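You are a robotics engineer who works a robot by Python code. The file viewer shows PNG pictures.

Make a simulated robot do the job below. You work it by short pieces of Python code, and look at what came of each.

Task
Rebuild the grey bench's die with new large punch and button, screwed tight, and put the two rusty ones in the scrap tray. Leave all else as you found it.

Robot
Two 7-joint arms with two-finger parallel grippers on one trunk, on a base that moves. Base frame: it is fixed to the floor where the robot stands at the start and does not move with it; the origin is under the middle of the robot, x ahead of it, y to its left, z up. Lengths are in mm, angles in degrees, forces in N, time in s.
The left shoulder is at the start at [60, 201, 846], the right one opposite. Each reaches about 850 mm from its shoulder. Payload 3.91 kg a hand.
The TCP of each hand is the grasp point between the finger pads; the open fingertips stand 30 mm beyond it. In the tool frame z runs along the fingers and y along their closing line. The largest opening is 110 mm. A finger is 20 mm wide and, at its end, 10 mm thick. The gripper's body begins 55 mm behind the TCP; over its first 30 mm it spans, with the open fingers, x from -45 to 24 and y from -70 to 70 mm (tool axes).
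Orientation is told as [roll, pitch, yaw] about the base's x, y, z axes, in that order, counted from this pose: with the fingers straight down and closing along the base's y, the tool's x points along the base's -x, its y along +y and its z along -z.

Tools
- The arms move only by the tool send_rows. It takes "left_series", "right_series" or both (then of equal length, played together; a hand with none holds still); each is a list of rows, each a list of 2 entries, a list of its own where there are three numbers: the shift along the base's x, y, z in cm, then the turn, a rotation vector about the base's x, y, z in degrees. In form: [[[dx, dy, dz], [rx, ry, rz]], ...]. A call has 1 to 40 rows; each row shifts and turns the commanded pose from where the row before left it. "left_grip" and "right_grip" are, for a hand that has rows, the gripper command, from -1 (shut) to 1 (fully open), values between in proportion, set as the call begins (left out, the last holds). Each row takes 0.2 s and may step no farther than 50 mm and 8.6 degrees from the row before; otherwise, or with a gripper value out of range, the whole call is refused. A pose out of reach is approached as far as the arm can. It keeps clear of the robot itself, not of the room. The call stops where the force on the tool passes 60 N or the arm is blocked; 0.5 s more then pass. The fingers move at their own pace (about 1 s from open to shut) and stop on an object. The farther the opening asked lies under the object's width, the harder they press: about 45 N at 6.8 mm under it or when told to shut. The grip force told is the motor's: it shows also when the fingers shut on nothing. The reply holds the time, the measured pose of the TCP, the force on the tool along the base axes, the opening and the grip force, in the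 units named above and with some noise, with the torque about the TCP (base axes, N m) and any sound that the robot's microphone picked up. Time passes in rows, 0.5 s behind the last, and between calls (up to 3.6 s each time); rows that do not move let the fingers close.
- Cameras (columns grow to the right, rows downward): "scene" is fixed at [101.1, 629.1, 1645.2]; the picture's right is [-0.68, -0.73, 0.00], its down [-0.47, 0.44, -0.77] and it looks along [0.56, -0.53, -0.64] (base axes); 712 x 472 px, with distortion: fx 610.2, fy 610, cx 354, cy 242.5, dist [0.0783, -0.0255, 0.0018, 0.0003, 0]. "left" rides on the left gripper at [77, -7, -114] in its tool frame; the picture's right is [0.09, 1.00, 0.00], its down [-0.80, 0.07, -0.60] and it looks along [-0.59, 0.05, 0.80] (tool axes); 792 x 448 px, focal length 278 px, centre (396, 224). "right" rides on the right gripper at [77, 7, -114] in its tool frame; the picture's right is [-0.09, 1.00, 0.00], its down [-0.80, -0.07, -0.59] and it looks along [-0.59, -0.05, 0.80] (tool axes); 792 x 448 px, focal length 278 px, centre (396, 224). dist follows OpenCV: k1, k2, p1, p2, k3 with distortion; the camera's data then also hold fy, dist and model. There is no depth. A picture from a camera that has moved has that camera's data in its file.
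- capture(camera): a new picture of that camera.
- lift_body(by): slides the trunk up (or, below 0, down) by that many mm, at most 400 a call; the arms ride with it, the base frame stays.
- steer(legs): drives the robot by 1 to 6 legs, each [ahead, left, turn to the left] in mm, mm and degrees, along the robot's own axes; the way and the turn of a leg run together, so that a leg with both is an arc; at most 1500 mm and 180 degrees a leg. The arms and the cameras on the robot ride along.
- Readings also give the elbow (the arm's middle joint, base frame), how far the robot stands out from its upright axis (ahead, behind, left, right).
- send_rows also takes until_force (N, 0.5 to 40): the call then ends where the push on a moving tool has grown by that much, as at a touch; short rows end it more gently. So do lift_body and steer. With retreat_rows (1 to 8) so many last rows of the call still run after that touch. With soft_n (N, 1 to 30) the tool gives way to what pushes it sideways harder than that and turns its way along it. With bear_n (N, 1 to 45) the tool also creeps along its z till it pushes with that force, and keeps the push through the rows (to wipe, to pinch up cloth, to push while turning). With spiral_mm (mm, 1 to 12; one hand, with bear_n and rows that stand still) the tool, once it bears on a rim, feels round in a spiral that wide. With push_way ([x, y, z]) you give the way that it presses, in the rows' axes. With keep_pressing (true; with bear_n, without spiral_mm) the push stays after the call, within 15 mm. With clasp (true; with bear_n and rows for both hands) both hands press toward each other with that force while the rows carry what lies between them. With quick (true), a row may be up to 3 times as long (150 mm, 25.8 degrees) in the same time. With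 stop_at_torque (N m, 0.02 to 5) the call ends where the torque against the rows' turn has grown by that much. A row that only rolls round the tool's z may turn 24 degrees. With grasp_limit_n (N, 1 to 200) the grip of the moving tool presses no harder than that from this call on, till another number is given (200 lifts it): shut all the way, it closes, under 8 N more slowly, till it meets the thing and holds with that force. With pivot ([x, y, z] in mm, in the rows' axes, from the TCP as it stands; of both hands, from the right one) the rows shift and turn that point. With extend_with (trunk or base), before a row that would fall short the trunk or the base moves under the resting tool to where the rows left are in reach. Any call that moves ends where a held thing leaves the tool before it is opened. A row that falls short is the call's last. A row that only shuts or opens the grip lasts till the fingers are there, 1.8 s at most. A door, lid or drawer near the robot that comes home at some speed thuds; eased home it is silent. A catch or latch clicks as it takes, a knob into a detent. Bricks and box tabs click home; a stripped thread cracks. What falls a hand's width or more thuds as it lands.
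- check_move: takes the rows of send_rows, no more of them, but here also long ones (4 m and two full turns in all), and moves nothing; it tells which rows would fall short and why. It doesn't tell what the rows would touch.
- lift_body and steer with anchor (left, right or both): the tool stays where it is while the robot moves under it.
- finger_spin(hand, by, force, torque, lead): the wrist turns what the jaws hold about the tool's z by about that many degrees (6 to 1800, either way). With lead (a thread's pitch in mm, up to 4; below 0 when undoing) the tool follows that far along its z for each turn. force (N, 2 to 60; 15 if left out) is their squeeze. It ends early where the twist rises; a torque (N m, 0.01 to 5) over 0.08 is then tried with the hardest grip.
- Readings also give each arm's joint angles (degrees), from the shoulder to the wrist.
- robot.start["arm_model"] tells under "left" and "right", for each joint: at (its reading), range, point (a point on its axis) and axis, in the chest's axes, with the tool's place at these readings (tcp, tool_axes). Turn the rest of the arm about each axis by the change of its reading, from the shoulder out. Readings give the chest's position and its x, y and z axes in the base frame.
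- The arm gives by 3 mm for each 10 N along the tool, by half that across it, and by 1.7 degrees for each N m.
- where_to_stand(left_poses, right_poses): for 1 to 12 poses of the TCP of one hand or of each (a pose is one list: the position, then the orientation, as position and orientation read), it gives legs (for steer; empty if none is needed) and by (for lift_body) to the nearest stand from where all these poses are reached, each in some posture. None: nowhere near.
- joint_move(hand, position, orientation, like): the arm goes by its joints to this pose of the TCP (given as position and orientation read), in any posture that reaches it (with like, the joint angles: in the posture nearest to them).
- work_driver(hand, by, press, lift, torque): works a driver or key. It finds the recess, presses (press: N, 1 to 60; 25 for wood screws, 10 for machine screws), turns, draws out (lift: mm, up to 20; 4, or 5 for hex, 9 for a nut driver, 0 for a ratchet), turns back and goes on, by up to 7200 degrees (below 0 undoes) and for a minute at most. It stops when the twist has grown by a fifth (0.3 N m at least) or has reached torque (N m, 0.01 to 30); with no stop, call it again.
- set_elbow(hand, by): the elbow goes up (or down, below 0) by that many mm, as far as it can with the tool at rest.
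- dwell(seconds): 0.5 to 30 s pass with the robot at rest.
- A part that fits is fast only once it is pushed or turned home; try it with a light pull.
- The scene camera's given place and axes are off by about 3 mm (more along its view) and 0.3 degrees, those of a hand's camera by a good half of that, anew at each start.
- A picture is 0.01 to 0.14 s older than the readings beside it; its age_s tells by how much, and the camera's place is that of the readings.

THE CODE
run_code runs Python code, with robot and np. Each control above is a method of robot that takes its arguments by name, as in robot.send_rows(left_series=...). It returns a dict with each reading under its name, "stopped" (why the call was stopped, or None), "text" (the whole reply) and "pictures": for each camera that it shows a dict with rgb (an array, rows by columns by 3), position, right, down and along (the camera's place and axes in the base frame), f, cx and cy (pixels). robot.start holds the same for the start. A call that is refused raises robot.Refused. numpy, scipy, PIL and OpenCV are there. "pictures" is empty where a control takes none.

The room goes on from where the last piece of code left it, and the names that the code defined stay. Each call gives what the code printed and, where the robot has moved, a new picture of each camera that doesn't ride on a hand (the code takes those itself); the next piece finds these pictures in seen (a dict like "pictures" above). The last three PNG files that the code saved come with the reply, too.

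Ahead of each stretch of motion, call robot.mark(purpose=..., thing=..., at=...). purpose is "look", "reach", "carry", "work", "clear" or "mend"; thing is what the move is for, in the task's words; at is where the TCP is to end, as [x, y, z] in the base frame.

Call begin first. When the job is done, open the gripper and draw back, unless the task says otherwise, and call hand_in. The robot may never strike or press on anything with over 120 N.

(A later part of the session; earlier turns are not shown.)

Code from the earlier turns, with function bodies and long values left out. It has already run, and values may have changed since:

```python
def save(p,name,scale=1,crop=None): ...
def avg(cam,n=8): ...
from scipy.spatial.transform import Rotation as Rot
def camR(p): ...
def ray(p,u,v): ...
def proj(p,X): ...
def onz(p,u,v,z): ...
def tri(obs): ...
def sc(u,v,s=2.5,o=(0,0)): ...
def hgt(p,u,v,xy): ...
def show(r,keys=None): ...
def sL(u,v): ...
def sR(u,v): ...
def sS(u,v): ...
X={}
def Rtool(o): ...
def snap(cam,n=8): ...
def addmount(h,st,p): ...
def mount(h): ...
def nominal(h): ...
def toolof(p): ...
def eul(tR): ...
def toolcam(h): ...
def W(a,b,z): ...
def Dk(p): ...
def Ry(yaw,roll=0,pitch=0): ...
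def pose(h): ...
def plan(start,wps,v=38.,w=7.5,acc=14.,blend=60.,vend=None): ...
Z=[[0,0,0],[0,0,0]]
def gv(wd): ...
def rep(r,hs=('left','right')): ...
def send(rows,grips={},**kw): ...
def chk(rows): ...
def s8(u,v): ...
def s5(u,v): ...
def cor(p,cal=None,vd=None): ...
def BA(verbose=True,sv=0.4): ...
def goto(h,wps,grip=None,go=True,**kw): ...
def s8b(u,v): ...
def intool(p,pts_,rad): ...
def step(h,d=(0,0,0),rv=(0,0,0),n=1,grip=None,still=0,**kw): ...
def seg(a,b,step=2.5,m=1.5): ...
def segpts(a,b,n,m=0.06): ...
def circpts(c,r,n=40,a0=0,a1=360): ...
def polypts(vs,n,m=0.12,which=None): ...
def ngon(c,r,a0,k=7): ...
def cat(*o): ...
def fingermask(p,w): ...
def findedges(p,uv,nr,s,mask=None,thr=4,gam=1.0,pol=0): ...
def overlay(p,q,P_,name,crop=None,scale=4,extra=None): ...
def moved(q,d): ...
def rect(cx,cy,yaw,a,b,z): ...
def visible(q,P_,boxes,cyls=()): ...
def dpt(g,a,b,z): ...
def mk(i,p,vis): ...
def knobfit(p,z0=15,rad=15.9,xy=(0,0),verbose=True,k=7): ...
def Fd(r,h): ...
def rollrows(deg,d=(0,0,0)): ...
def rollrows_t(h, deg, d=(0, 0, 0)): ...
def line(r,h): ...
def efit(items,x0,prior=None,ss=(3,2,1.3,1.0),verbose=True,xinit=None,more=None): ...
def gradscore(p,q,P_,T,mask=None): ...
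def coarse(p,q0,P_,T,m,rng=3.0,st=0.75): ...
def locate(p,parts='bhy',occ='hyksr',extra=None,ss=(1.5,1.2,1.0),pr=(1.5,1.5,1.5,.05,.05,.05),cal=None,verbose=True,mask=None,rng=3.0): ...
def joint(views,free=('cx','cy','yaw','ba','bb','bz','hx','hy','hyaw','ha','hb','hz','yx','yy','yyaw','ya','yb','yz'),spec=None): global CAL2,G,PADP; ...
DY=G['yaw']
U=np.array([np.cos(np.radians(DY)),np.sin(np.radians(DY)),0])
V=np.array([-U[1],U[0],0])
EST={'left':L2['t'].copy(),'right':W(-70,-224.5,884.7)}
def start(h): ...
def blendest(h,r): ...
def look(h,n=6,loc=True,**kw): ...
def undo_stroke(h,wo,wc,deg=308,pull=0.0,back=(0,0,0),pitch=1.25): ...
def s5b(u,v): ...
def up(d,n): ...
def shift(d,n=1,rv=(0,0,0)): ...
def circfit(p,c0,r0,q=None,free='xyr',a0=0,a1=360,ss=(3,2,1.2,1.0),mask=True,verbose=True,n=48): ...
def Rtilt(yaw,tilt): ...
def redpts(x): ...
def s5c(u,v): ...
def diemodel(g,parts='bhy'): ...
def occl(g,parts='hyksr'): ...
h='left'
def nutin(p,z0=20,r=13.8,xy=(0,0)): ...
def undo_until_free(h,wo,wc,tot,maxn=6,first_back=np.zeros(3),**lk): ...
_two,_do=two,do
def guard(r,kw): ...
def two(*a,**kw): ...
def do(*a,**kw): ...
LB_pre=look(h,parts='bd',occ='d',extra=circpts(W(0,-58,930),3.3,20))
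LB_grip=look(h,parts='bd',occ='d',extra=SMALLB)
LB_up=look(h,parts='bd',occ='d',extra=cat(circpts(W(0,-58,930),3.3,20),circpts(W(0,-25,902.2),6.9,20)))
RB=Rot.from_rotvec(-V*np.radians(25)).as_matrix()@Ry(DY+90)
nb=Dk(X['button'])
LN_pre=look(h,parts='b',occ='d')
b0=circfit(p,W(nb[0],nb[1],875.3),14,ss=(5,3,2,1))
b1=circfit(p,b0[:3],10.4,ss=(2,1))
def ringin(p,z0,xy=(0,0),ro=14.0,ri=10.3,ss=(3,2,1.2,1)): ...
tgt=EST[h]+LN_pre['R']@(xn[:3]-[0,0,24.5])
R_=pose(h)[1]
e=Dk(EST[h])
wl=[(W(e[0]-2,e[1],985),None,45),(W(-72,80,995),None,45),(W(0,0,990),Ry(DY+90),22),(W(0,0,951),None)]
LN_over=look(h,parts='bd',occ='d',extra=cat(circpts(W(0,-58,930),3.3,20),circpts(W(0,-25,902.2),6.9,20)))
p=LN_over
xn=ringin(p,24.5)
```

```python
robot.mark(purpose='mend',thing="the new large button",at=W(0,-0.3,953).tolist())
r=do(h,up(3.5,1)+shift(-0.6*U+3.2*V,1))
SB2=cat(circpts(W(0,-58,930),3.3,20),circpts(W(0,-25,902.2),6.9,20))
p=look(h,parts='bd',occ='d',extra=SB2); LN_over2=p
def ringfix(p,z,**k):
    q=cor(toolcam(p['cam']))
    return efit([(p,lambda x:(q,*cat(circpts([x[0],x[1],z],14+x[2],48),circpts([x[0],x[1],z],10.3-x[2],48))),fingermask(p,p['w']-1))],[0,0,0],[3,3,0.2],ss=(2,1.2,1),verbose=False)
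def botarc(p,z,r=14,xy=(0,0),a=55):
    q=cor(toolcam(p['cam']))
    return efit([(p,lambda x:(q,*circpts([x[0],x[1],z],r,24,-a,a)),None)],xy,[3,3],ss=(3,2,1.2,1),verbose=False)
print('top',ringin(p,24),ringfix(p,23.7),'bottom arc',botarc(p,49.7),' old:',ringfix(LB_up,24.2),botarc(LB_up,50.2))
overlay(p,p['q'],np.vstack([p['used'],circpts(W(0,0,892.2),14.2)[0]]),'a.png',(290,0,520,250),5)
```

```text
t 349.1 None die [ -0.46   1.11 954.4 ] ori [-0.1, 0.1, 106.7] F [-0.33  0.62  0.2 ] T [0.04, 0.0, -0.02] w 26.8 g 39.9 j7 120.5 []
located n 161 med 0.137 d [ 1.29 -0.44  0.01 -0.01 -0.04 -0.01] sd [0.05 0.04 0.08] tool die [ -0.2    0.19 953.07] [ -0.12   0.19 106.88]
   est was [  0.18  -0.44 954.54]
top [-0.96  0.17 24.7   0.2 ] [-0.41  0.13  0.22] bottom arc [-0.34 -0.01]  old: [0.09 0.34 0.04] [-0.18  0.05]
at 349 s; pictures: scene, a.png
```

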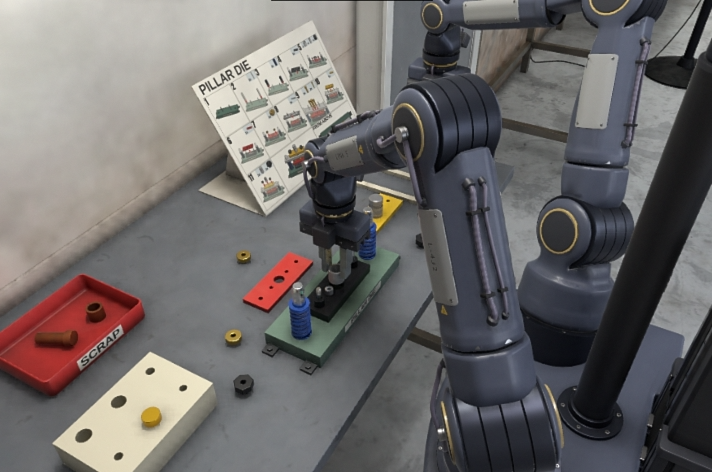

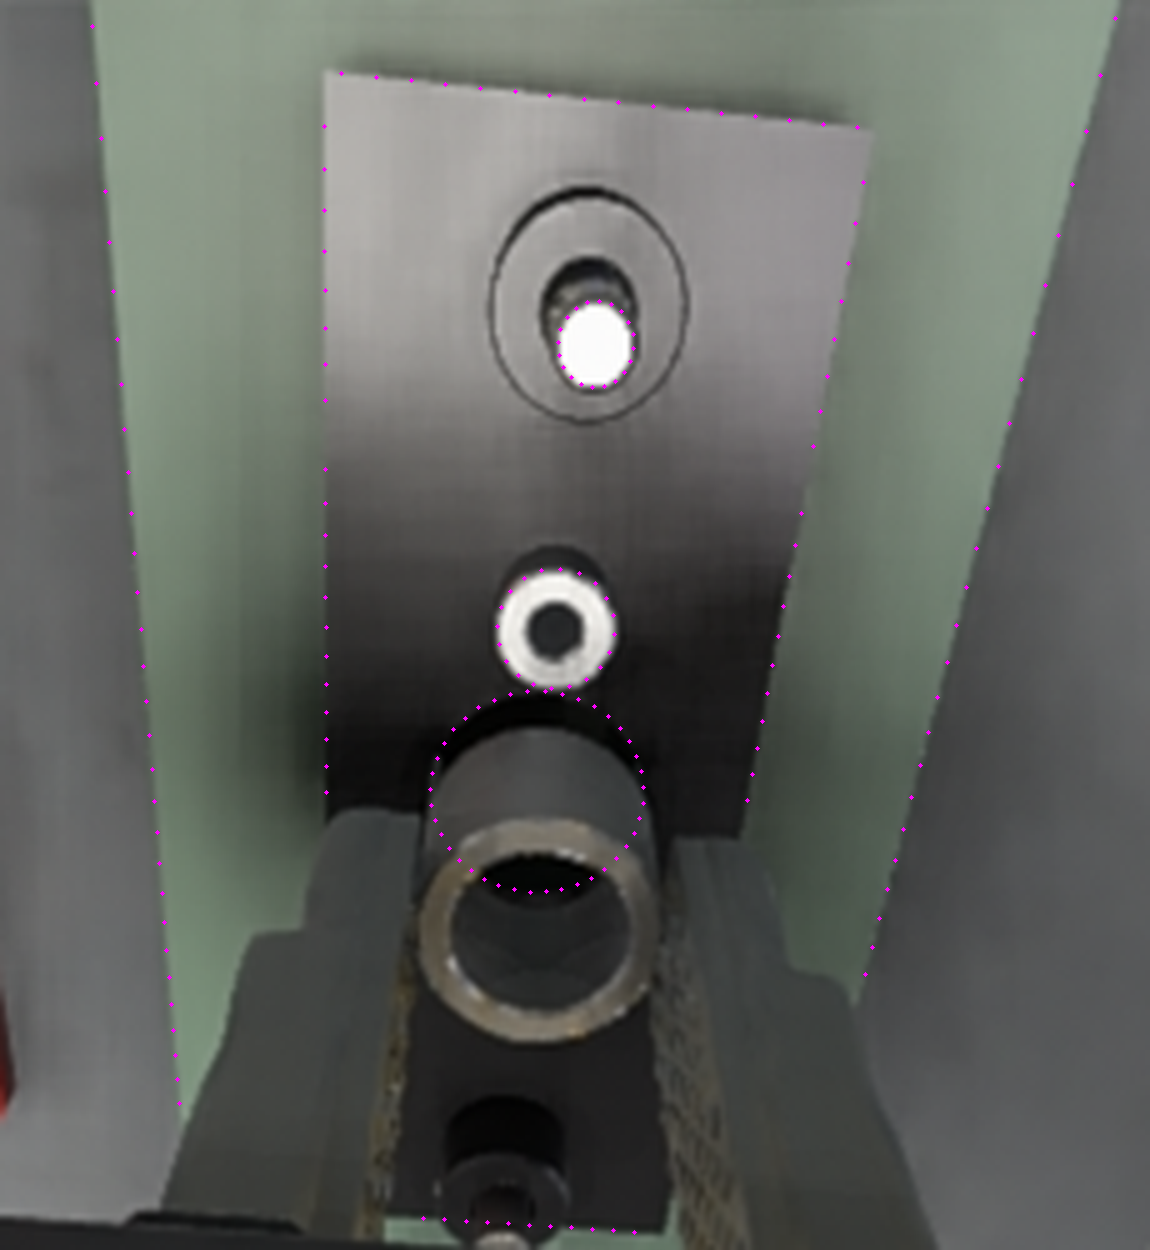

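```python
robot.mark(purpose='carry',thing="the new large button",at=W(0,0,926).tolist())
r=do(h,shift(-0.15*V+[0,0,-8],3))
p=look(h,parts='bd',occ='d',extra=SB2)
d=W(-0.18,0.0,0)-EST[h]; d[2]=0; print('corr',d)
r=do(h,(shift(d+[0,0,-0.5]) if np.linalg.norm(d)>0.25 else [])+up(-22,11),until_force=5)
p=look(h,parts='bd',occ='d',extra=SB2); print(ringin(p,24)); save(p,'a.png',5,(290,0,520,250))
```

```text
t 350.2 None die [ -1.29   2.83 945.  ] ori [-0.1, 0.1, 106.9] F [-0.07  0.12 -1.3 ] T [0.0, 0.0, 0.0] w 26.8 g 40.7 j7 120.3 []
located n 150 med 0.148 d [-0.35 -0.22 -0.24  0.   -0.05 -0.01] sd [0.05 0.04 0.08] tool die [ -0.09   0.63 944.97] [ -0.1    0.15 106.88]
   est was [ -0.2    0.04 945.07]
corr [ 0.09 -0.63  0.  ]
 t 351.8 stopped in row 5 (left hand): the force on the tool changed by as much as was asked; the commanded pose now lies on the row's line, as far along as the tool got die [ -0.67   0.75 940.6 ] ori [-0.2, 0.2, 106.9] F [ 0.51 -0.37  0.1 ] T [-0.01, -0.03, 0.0] w 26.8 g 40.8 j7 120.3 []
located n 150 med 0.127 d [ 0.77  0.25  0.85  0.03 -0.04 -0.04] sd [0.05 0.04 0.08] tool die [ -0.12   0.04 941.17] [ -0.13   0.19 106.91]
   est was [ -0.8    0.39 940.46]
[-0.99  0.15 24.87  0.19]
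at 352 s; pictures: scene, a.png
```

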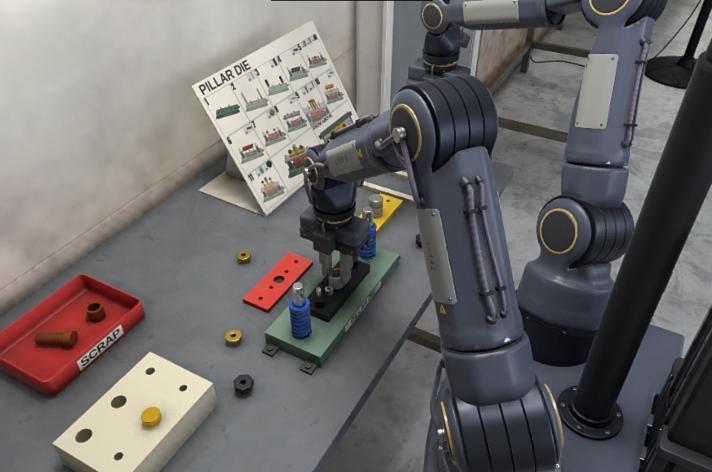

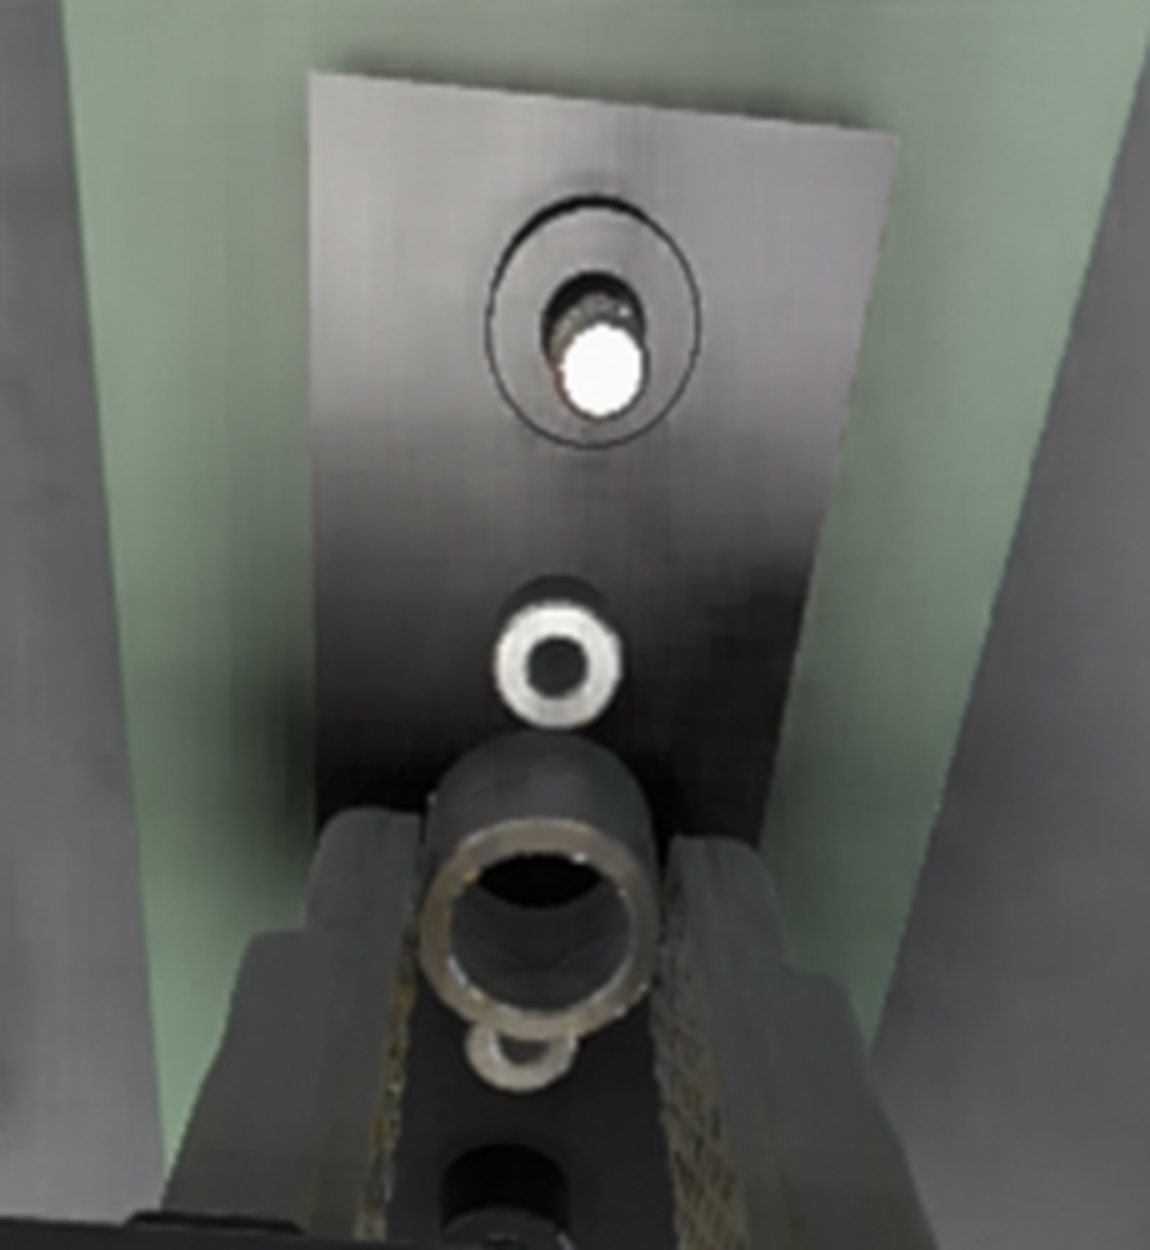

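```python
r=_do(h,[Z]*3,bear_n=10,spiral_mm=1.5); print([l for l in r['text'].split('\n') if not l.startswith(('left_','right_','chest','t:','robot','trunk','stands'))])
p=look(h,parts='bd',occ='d',extra=SB2); xn=ringin(p,24); print(xn,Dk(p['t']+p['R']@xn[:3])); save(p,'a.png',5,(290,0,520,250))
```

```text
t 357.6 stopped in row 3 (left hand): it sank and bears again, or is held from two sides; the commanded pose is now the measured one die [ -0.36   5.16 934.1 ] ori [0.1, 0.4, 106.5] F [ 0.82 -0.04  0.1 ] T [-0.03, -0.02, 0.01] w 26.5 g 40.0 j7 119.0 []
   mean F [0.05 2.11 7.13]
["left joints allow a turn about the tool's z of: [340.0, -90.0]", 'the left tool went since the first touch: [-1.6, 4.7, -6.1]', 'stopped in row 3 (left hand): it sank and bears again, or is held from two sides; the commanded pose is now the measured one']
located n 147 med 0.128 d [-0.92  0.91 -0.17  0.02 -0.05  0.01] sd [0.04 0.03 0.07] tool die [ -0.     5.59 934.53] [  0.04   0.45 106.43]
   est was [  0.13   4.8  934.4 ]
[-6.31  0.39 34.06  0.04] [ -0.35  11.63 900.42]
at 358 s; pictures: scene, a.png
```

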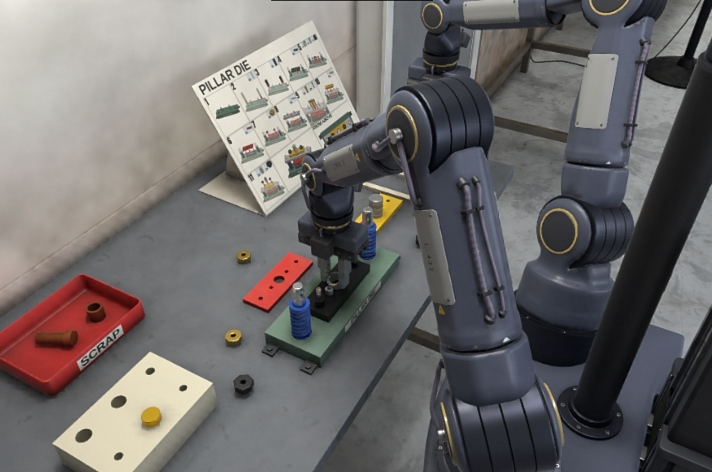

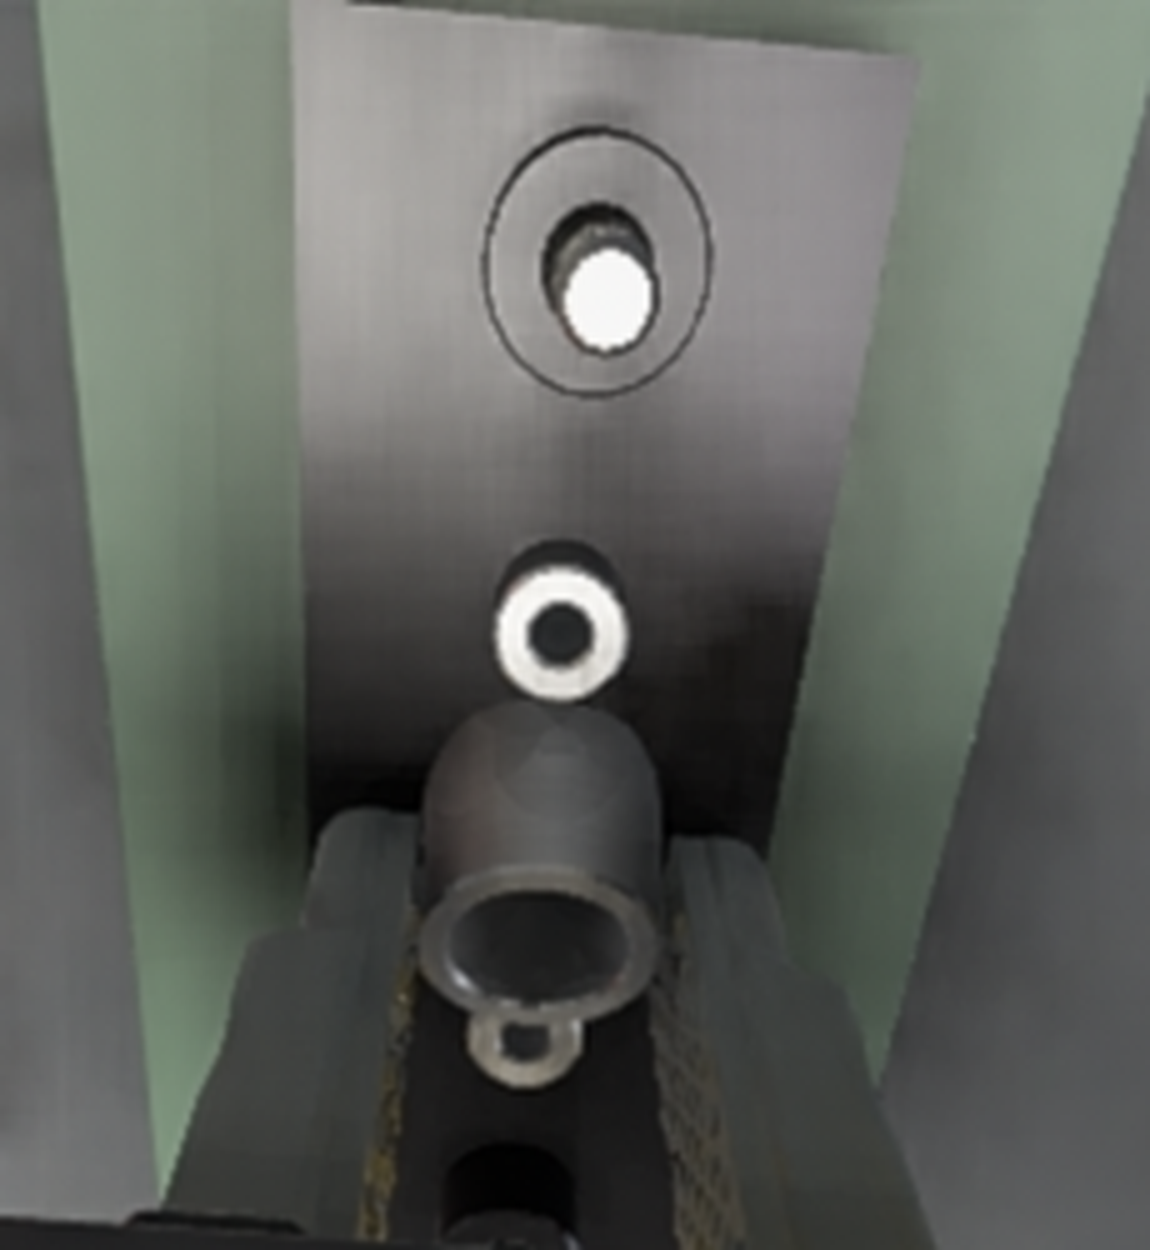

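```python
def tube(x,bot=True):
    R_=Rot.from_rotvec(np.radians([x[3],x[4],0])).as_matrix()
    o=[circpts([0,0,0],14+x[5],48),circpts([0,0,0],10.3-x[5],48)]
    P_,T=cat(*o); return x[:3]+P_@R_.T,T@R_.T
def tubefit(p,x0,prior=(3,1,3,1,15,0.2)):
    q=cor(toolcam(p['cam'])); return efit([(p,lambda x:(q,*tube(np.array(x))),fingermask(p,p['w']-1))],x0,prior,ss=(4,3,2,1.2,1))
LN_tilt=p
x=tubefit(p,[-1.5,0.2,23.5,0,15,0.15],(2,1,0.7,0.3,15,0.1))
R_=Rot.from_rotvec(np.radians([x[3],x[4],0])).as_matrix()
bot=x[:3]+circpts([0,0,26],14,36)[0]@R_.T
overlay(p,cor(toolcam(h)),np.vstack([tube(x)[0],bot]),'a.png',(350,115,450,225),10)
bw=np.array([Dk(p['t']+p['R']@b) for b in bot]); print('top',Dk(p['t']+p['R']@x[:3]),'bottom centre',bw.mean(0),'near',bw[0],'far',bw[18])
S3=snap('scene',8); save(S3,'b.png',14,(295,245,375,320))
print(tubefit(LN_over2,[-0.4,0.2,23.7,0,0,0.15],(2,1,0.7,0.3,15,0.1)),tubefit(LB_up,[0,0.2,24.2,0,0,0.05],(2,1,0.7,0.3,15,0.1)))
```

```text
efit n [68] med 0.115 x [-2.33  0.24 23.77  0.02 21.23  0.25] sd [0.32 0.05 0.56 0.23 0.3  0.03]
top [ -0.23   7.73 910.74] bottom centre [ -0.35  -1.87 886.58] near [ -0.5  -14.88 891.75] far [ -0.2   11.14 881.41]
efit n [76] med 0.122 x [-1.    0.18 24.79 -0.16 -0.43  0.19] sd [0.25 0.04 0.46 0.26 0.54 0.02]
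efit n [70] med 0.182 x [ 0.23  0.32 23.98 -0.18  0.45  0.06] sd [0.28 0.05 0.51 0.27 0.66 0.03]
[-1.    0.18 24.79 -0.16 -0.43  0.19] [ 0.23  0.32 23.98 -0.18  0.45  0.06]
at 358 s; pictures: a.png, b.png
```

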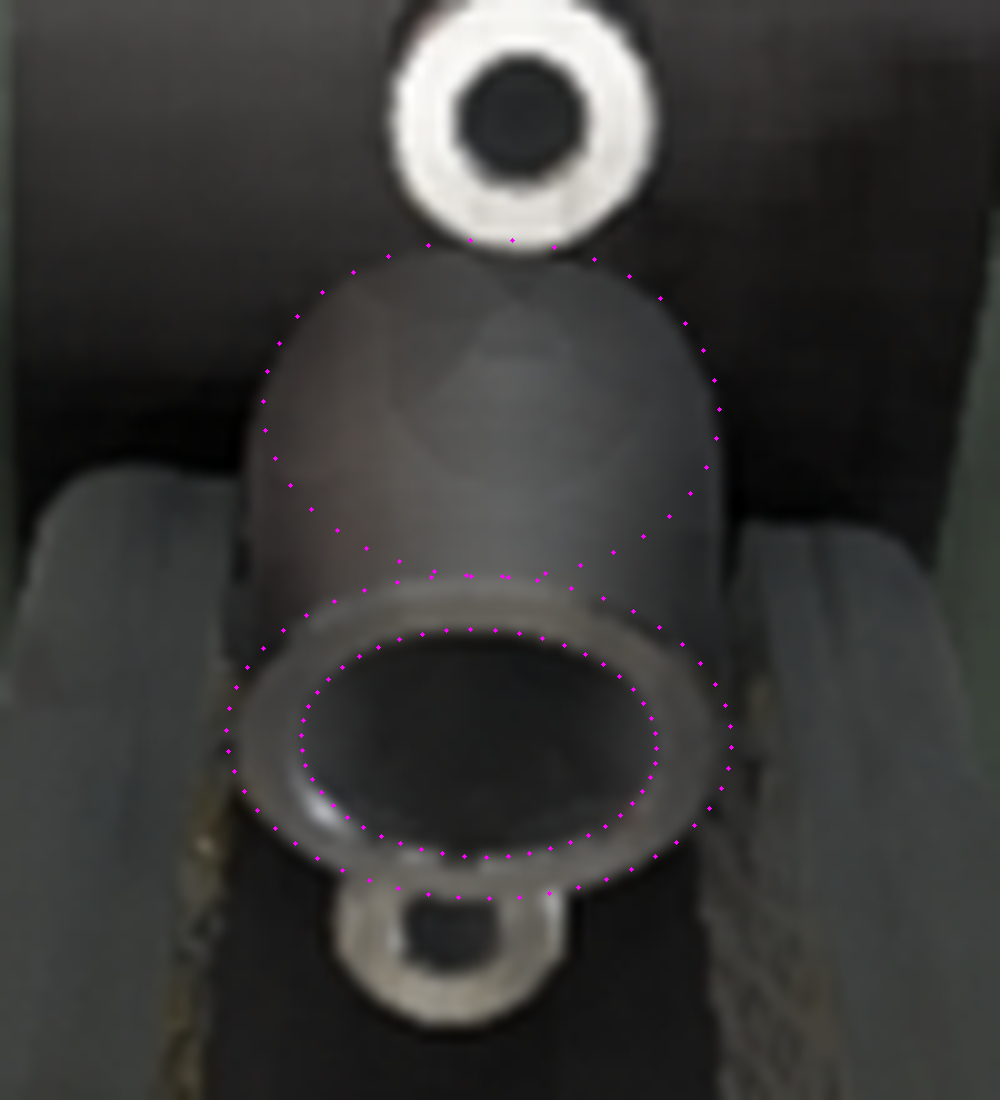

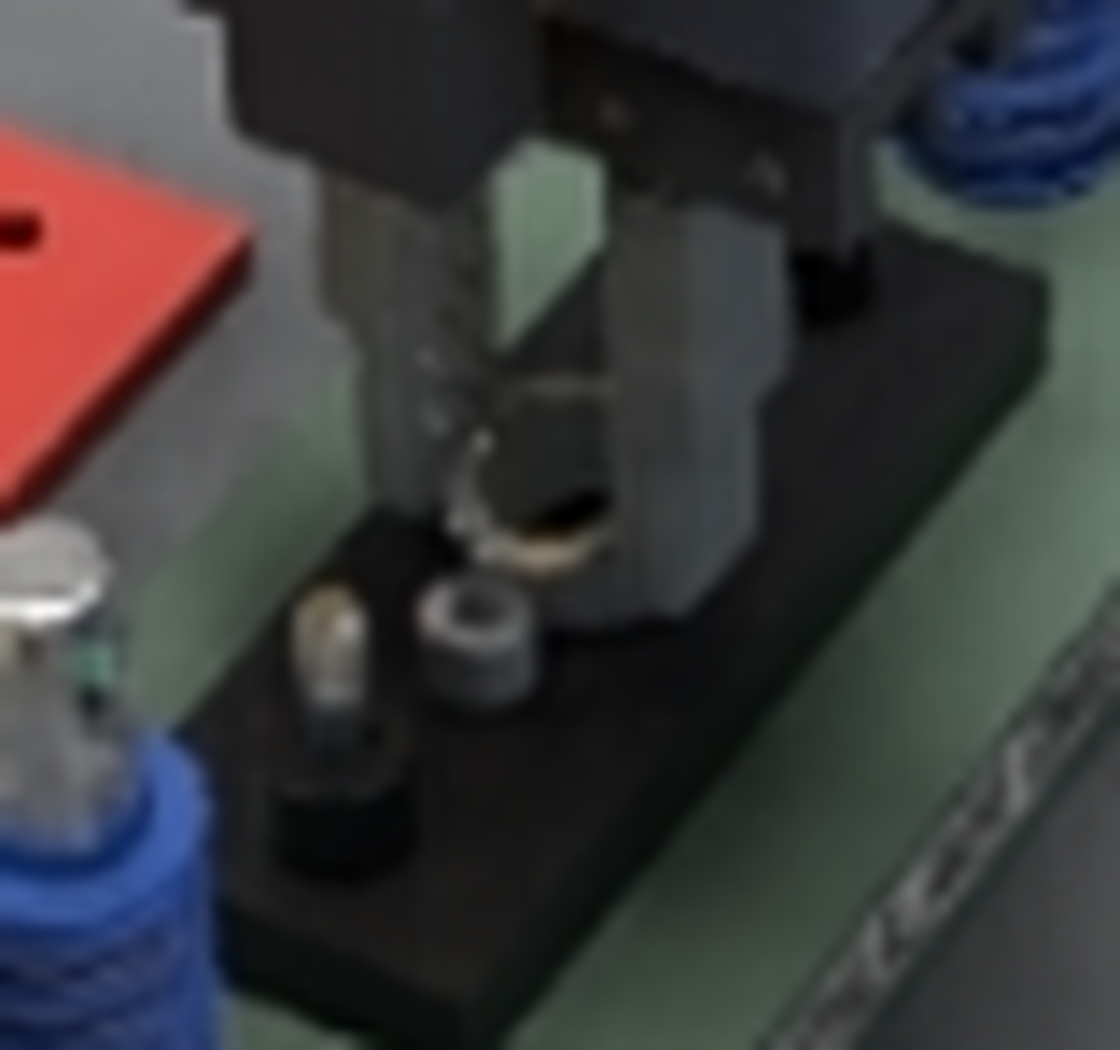

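```python
robot.mark(purpose='mend',thing="the new large button",at=W(0,0,926).tolist())
def tubestate(p,x0):
    x=tubefit(p,x0,(2,1,0.25,0.3,15,0.1)); R_=Rot.from_rotvec(np.radians([x[3],x[4],0])).as_matrix()
    bot=x[:3]+circpts([0,0,26],14,36)[0]@R_.T; bw=np.array([Dk(p['t']+p['R']@b) for b in bot])
    print('top',Dk(p['t']+p['R']@x[:3]),'bottom centre',bw.mean(0),'near',bw[0],'far',bw[18])
    overlay(p,cor(toolcam(h)),np.vstack([tube(x)[0],bot]),'a.png',(350,115,450,225),10); return x
r=do(h,shift(-5.0*V-0.15*U+[0,0,4.0],5)+[Z]*2)
p=look(h,parts='bd',occ='d',extra=SB2); x=tubestate(p,[-1.2,0.2,23.7,0,9,0.2])
```

```text
t 359.0 None die [  0.1    2.92 937.2 ] ori [0.2, 0.0, 106.4] F [0.11 3.42 1.  ] T [0.12, 0.06, -0.01] w 26.5 g 39.8 j7 119.7 []
   mean F [ 0.47  3.64 -0.41]
located n 151 med 0.15 d [ 0.37 -1.8   0.44  0.04 -0.03 -0.01] sd [0.04 0.04 0.08] tool die [ -0.21   1.83 937.83] [  0.15  -0.01 106.45]
   est was [ -0.15   0.59 938.53]
efit n [68] med 0.121 x [-2.34  0.25 23.75  0.04 21.28  0.25] sd [0.14 0.04 0.24 0.22 0.21 0.03]
top [ -0.5    4.18 914.08] bottom centre [ -0.65  -5.26 889.85] near [ -0.78 -18.3  894.93] far [ -0.52   7.79 884.77]
at 359 s; pictures: scene, a.png
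```

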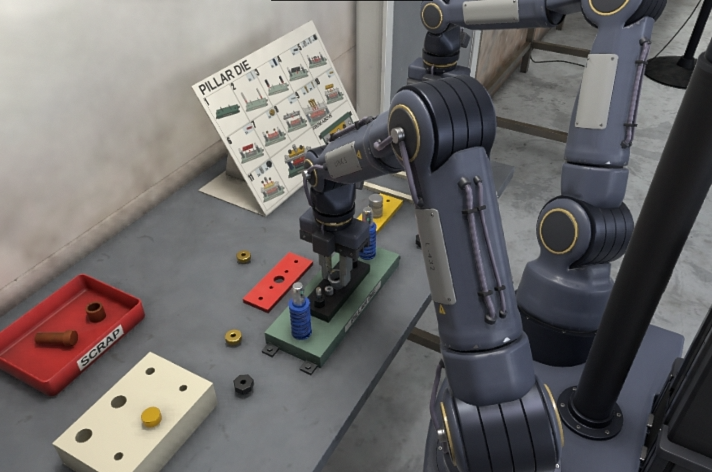

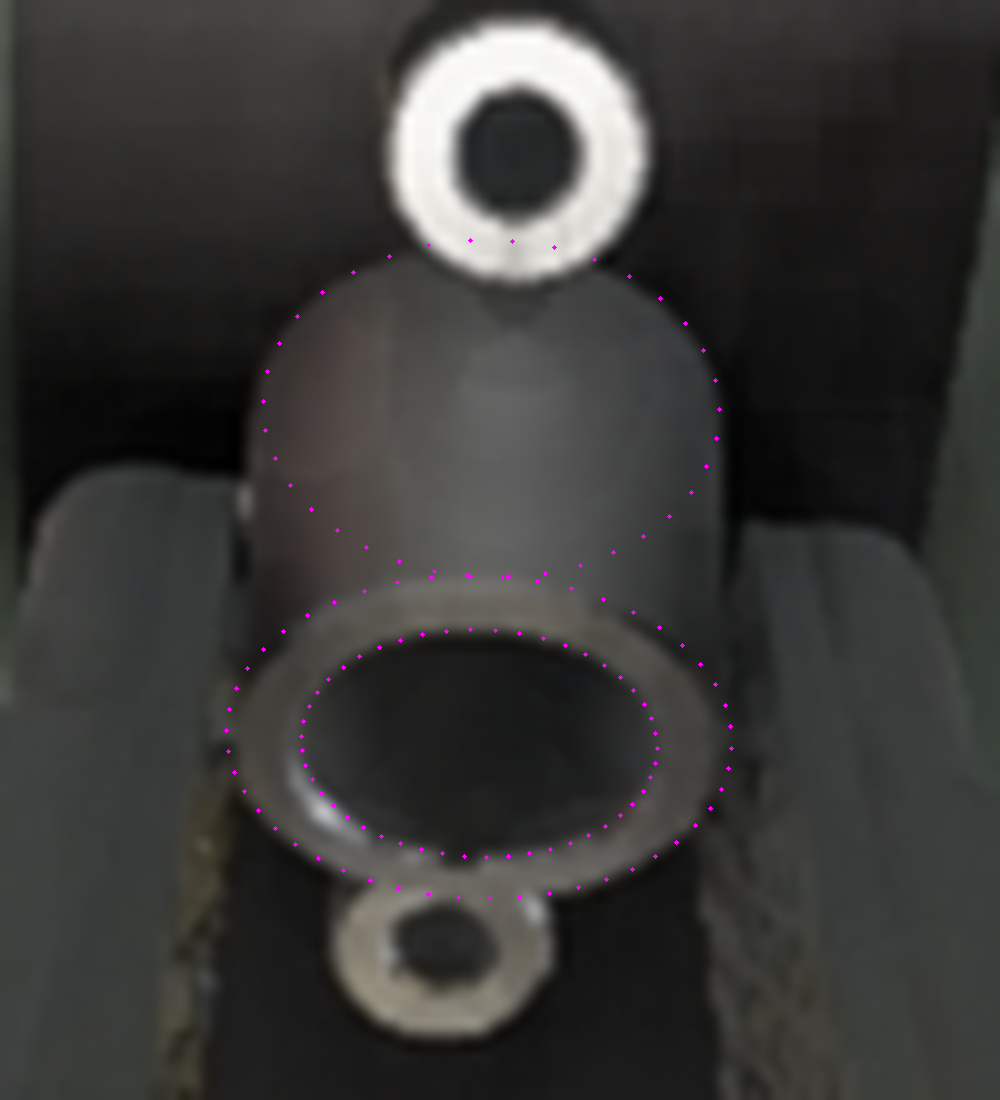

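```python
r=do(h,shift(-4.0*V+0.2*U+[0,0,2.5],4)+[Z]*2,until_force=12)
p=look(h,parts='bd',occ='d',extra=circpts(W(0,-58,930),3.3,20)); x=tubestate(p,[-1.5,0.2,23.7,0,12,0.2])
```

```text
t 360.4 None die [ -0.04  -1.64 940.  ] ori [0.1, -0.1, 106.4] F [ 0.73  5.11 -0.2 ] T [0.21, 0.05, 0.04] w 26.4 g 38.1 j7 120.1 []
   mean F [0.49 3.63 0.22]
located n 129 med 0.135 d [ 0.88 -0.85 -0.24  0.02  0.    0.04] sd [0.05 0.04 0.08] tool die [ -0.19  -1.47 939.69] [  0.1   -0.11 106.44]
   est was [ -0.01  -2.17 940.33]
efit n [68] med 0.127 x [-2.03  0.15 23.8  -0.21 10.75  0.19] sd [0.14 0.04 0.24 0.24 0.27 0.03]
top [ -0.35   0.6  915.89] bottom centre [ -0.55  -4.19 890.34] near [ -0.69 -17.95 892.92] far [ -0.4    9.56 887.75]
at 360 s; pictures: scene, a.png
```

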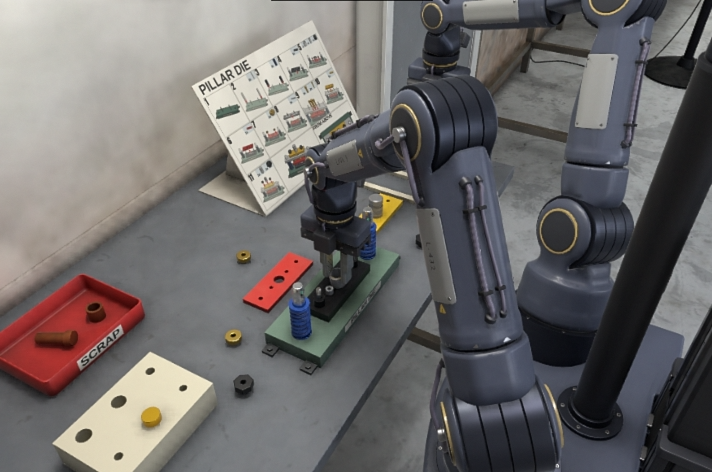

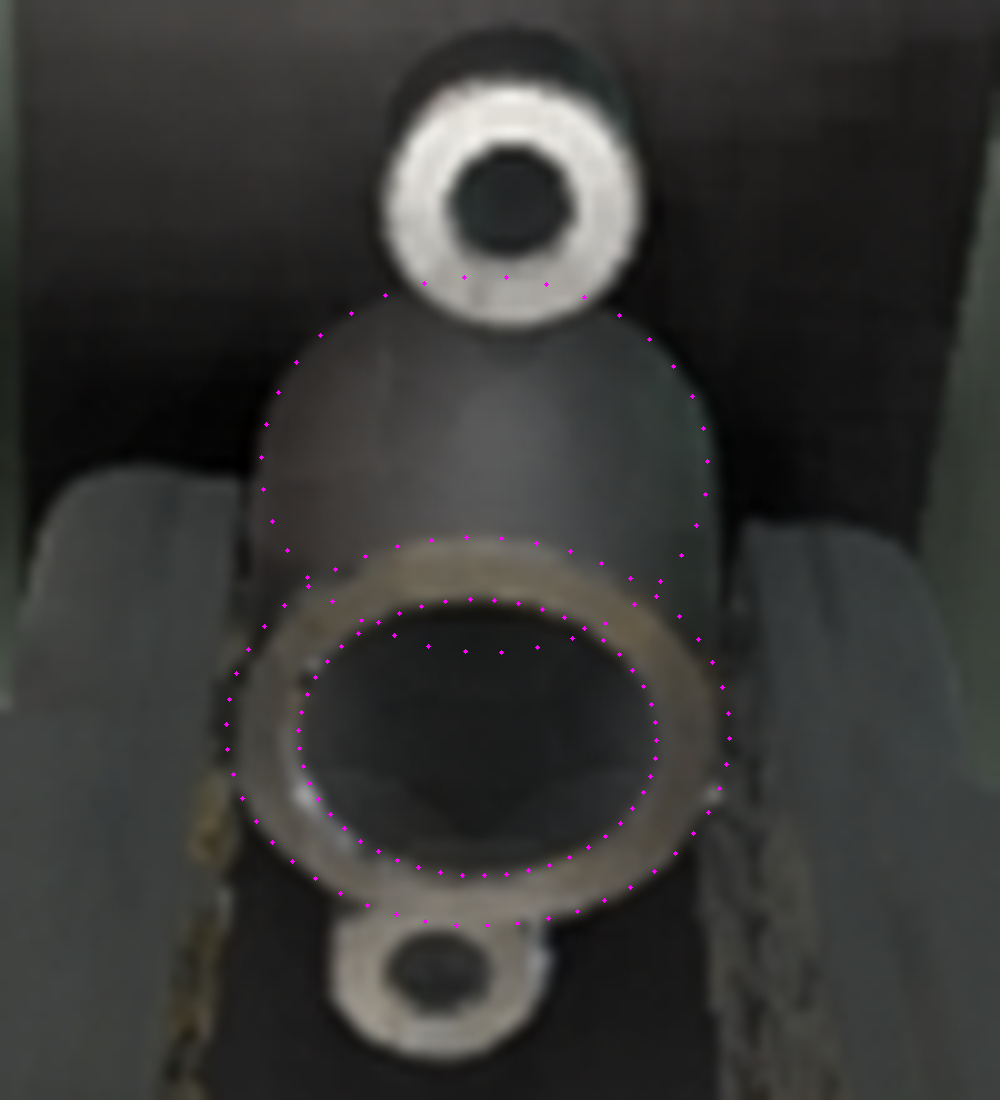

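```python
r=do(h,shift(-3.0*V+0.1*U+[0,0,2.6],3)+[Z]*2,until_force=12)
p=look(h,parts='bd',occ='d',extra=circpts(W(0,-58,930),3.3,20)); x=tubestate(p,[-1.2,0.2,23.7,0,2,0.2])
```

```text
t 361.6 None die [ -0.42  -4.55 943.2 ] ori [0.3, -0.2, 106.4] F [ 0.47  4.25 -1.3 ] T [0.22, 0.07, 0.03] w 26.3 g 37.7 j7 120.4 []
   mean F [-0.3   4.36 -1.75]
located n 126 med 0.134 d [ 1.31 -0.53  0.7   0.04 -0.03 -0.05] sd [0.05 0.05 0.08] tool die [ -0.14  -3.97 942.68] [  0.23  -0.21 106.5 ]
   est was [ -0.09  -4.47 942.29]
efit n [69] med 0.113 x [-1.7   0.24 23.71 -0.06  4.06  0.15] sd [0.13 0.04 0.24 0.26 0.32 0.02]
top [ -0.46  -2.18 918.98] bottom centre [ -0.6   -3.92 893.03] near [ -0.74 -17.89 893.97] far [ -0.47  10.04 892.1 ]
at 362 s; pictures: scene, a.png
```

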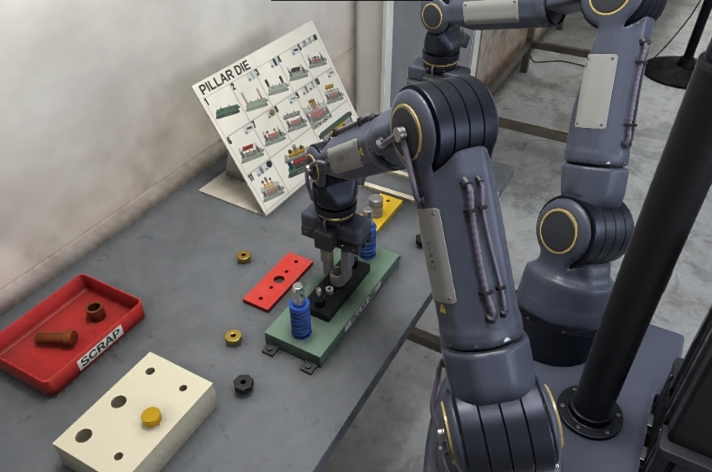

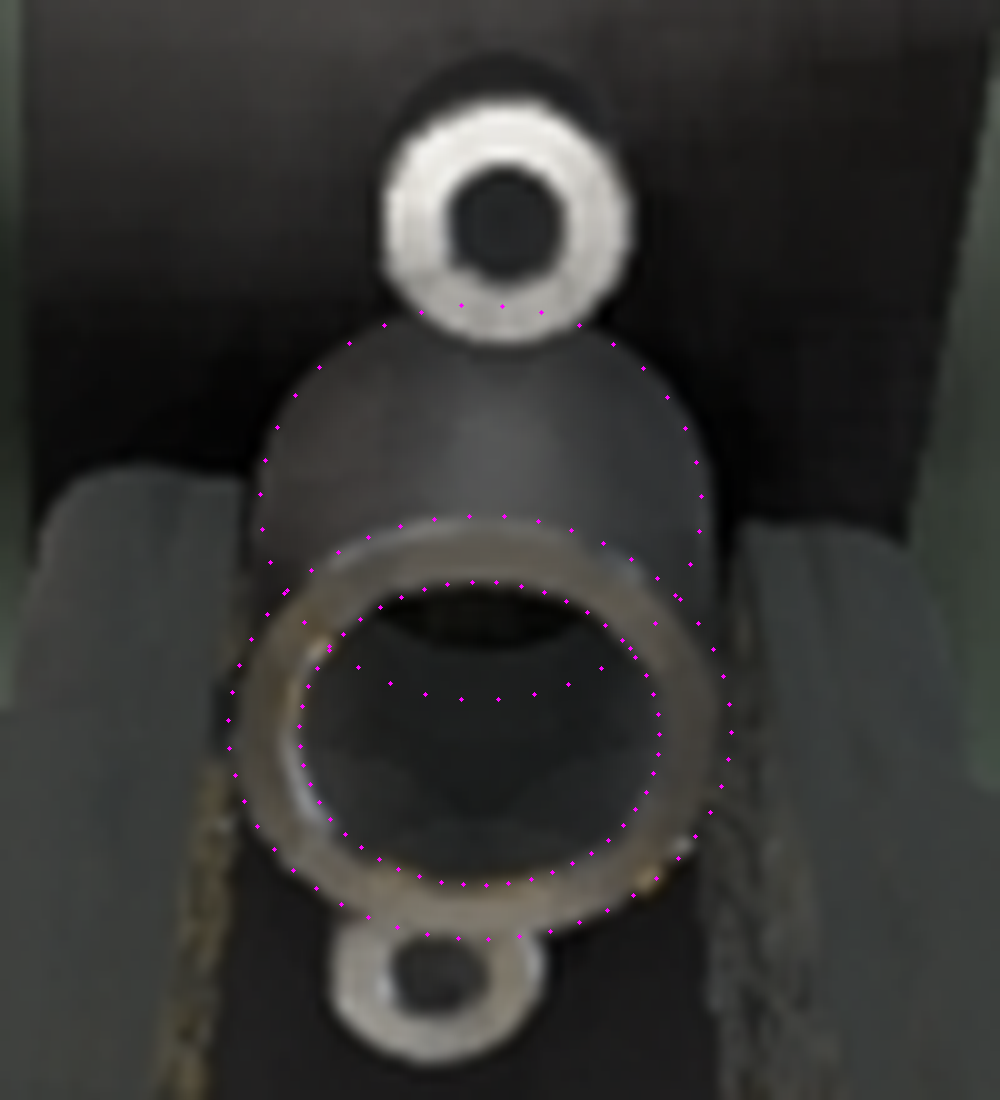

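```python
r=do(h,shift(4.4*V+0.35*U+[0,0,-0.5],2)+[Z]*2)
p=look(h,parts='bd',occ='d',extra=SB2); x=tubestate(p,[-1.7,0.2,23.7,0,4,0.2])
```

```text
t 362.5 None die [ -0.24  -2.62 943.6 ] ori [0.2, 0.3, 106.4] F [-0.18 -0.26 -1.4 ] T [-0.01, 0.02, 0.05] w 26.3 g 38.2 j7 119.8 []
   mean F [-0.18  0.03 -1.07]
located n 146 med 0.149 d [ 1.21 -0.44  0.9   0.05 -0.   -0.03] sd [0.05 0.05 0.08] tool die [  0.66  -1.9  943.  ] [  0.13   0.34 106.44]
   est was [  0.21   0.43 942.18]
efit n [68] med 0.133 x [-1.68  0.2  23.69 -0.09  4.17  0.15] sd [0.13 0.04 0.24 0.26 0.33 0.02]
top [  0.42  -0.36 919.3 ] bottom centre [  0.29  -2.4  893.38] near [  0.14 -16.35 894.48] far [  0.45  11.56 892.28]
at 363 s; pictures: scene, a.png
```

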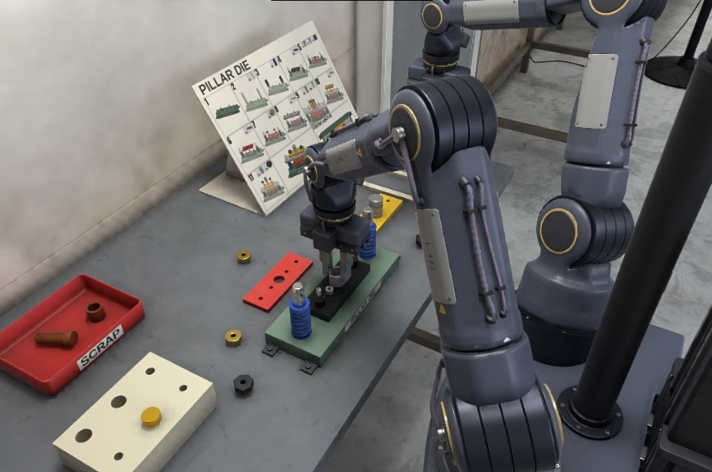

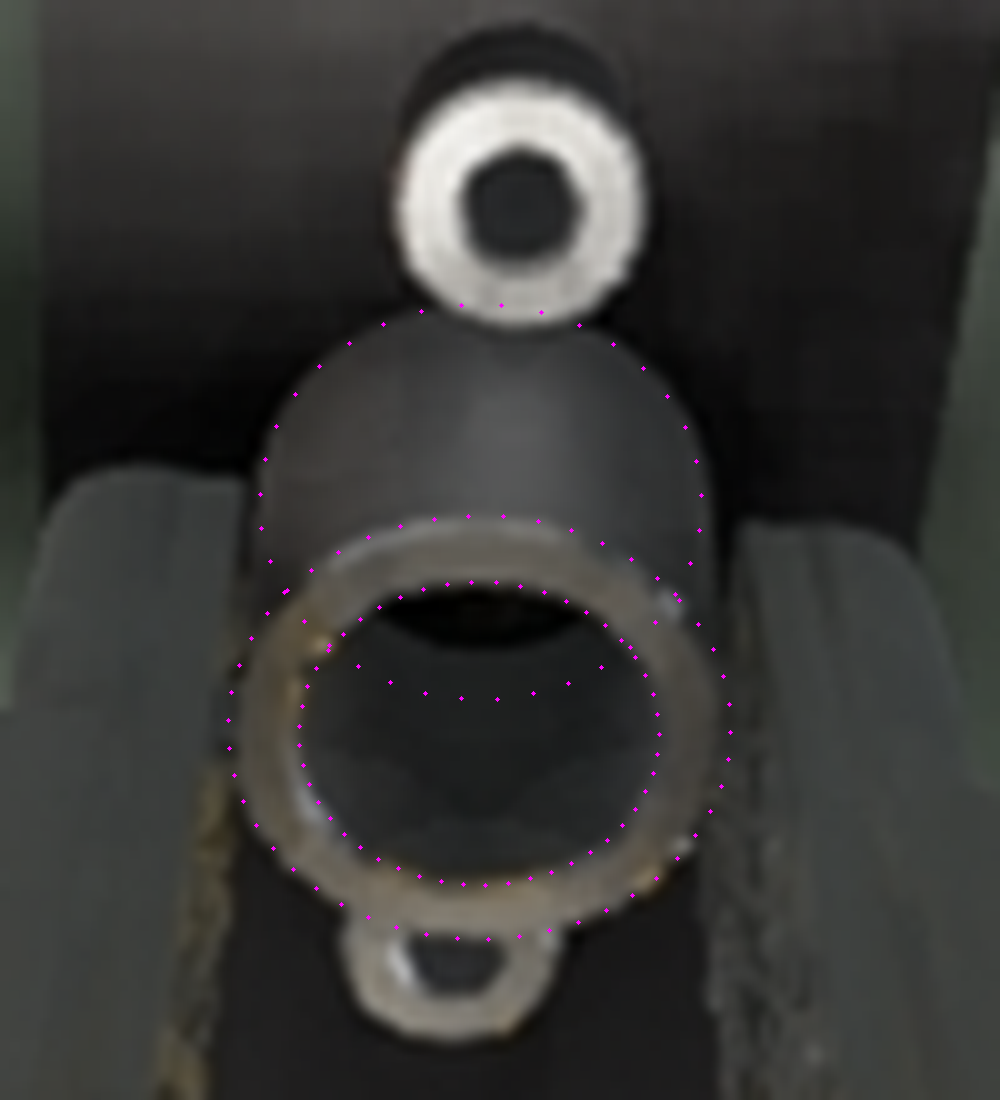

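```python
r=do(h,shift(2.3*V-0.45*U+[0,0,-1.2],2)+[Z]*2)
p=look(h,parts='bd',occ='d',extra=SB2); x=tubestate(p,[-1.7,0.2,23.7,0,4,0.2])
```

```text
t 363.4 None die [  0.53  -0.45 941.2 ] ori [0.1, 0.3, 106.5] F [-0.78  0.87 -0.6 ] T [-0.01, 0.02, -0.02] w 26.3 g 38.0 j7 119.7 []
   mean F [ 0.38 -0.15 -0.74]
located n 148 med 0.15 d [ 0.66 -0.42 -0.7   0.04  0.02 -0.  ] sd [0.05 0.05 0.08] tool die [  0.08   0.34 941.45] [  0.1    0.22 106.46]
   est was [  0.21   0.4  941.8 ]
efit n [69] med 0.14 x [-1.69  0.18 23.73 -0.09  4.3   0.18] sd [0.13 0.04 0.24 0.26 0.32 0.02]
top [ -0.12   1.94 917.72] bottom centre [ -0.23  -0.11 891.8 ] near [ -0.38 -14.06 892.9 ] far [ -0.08  13.85 890.69]
at 363 s; pictures: scene, a.png
```

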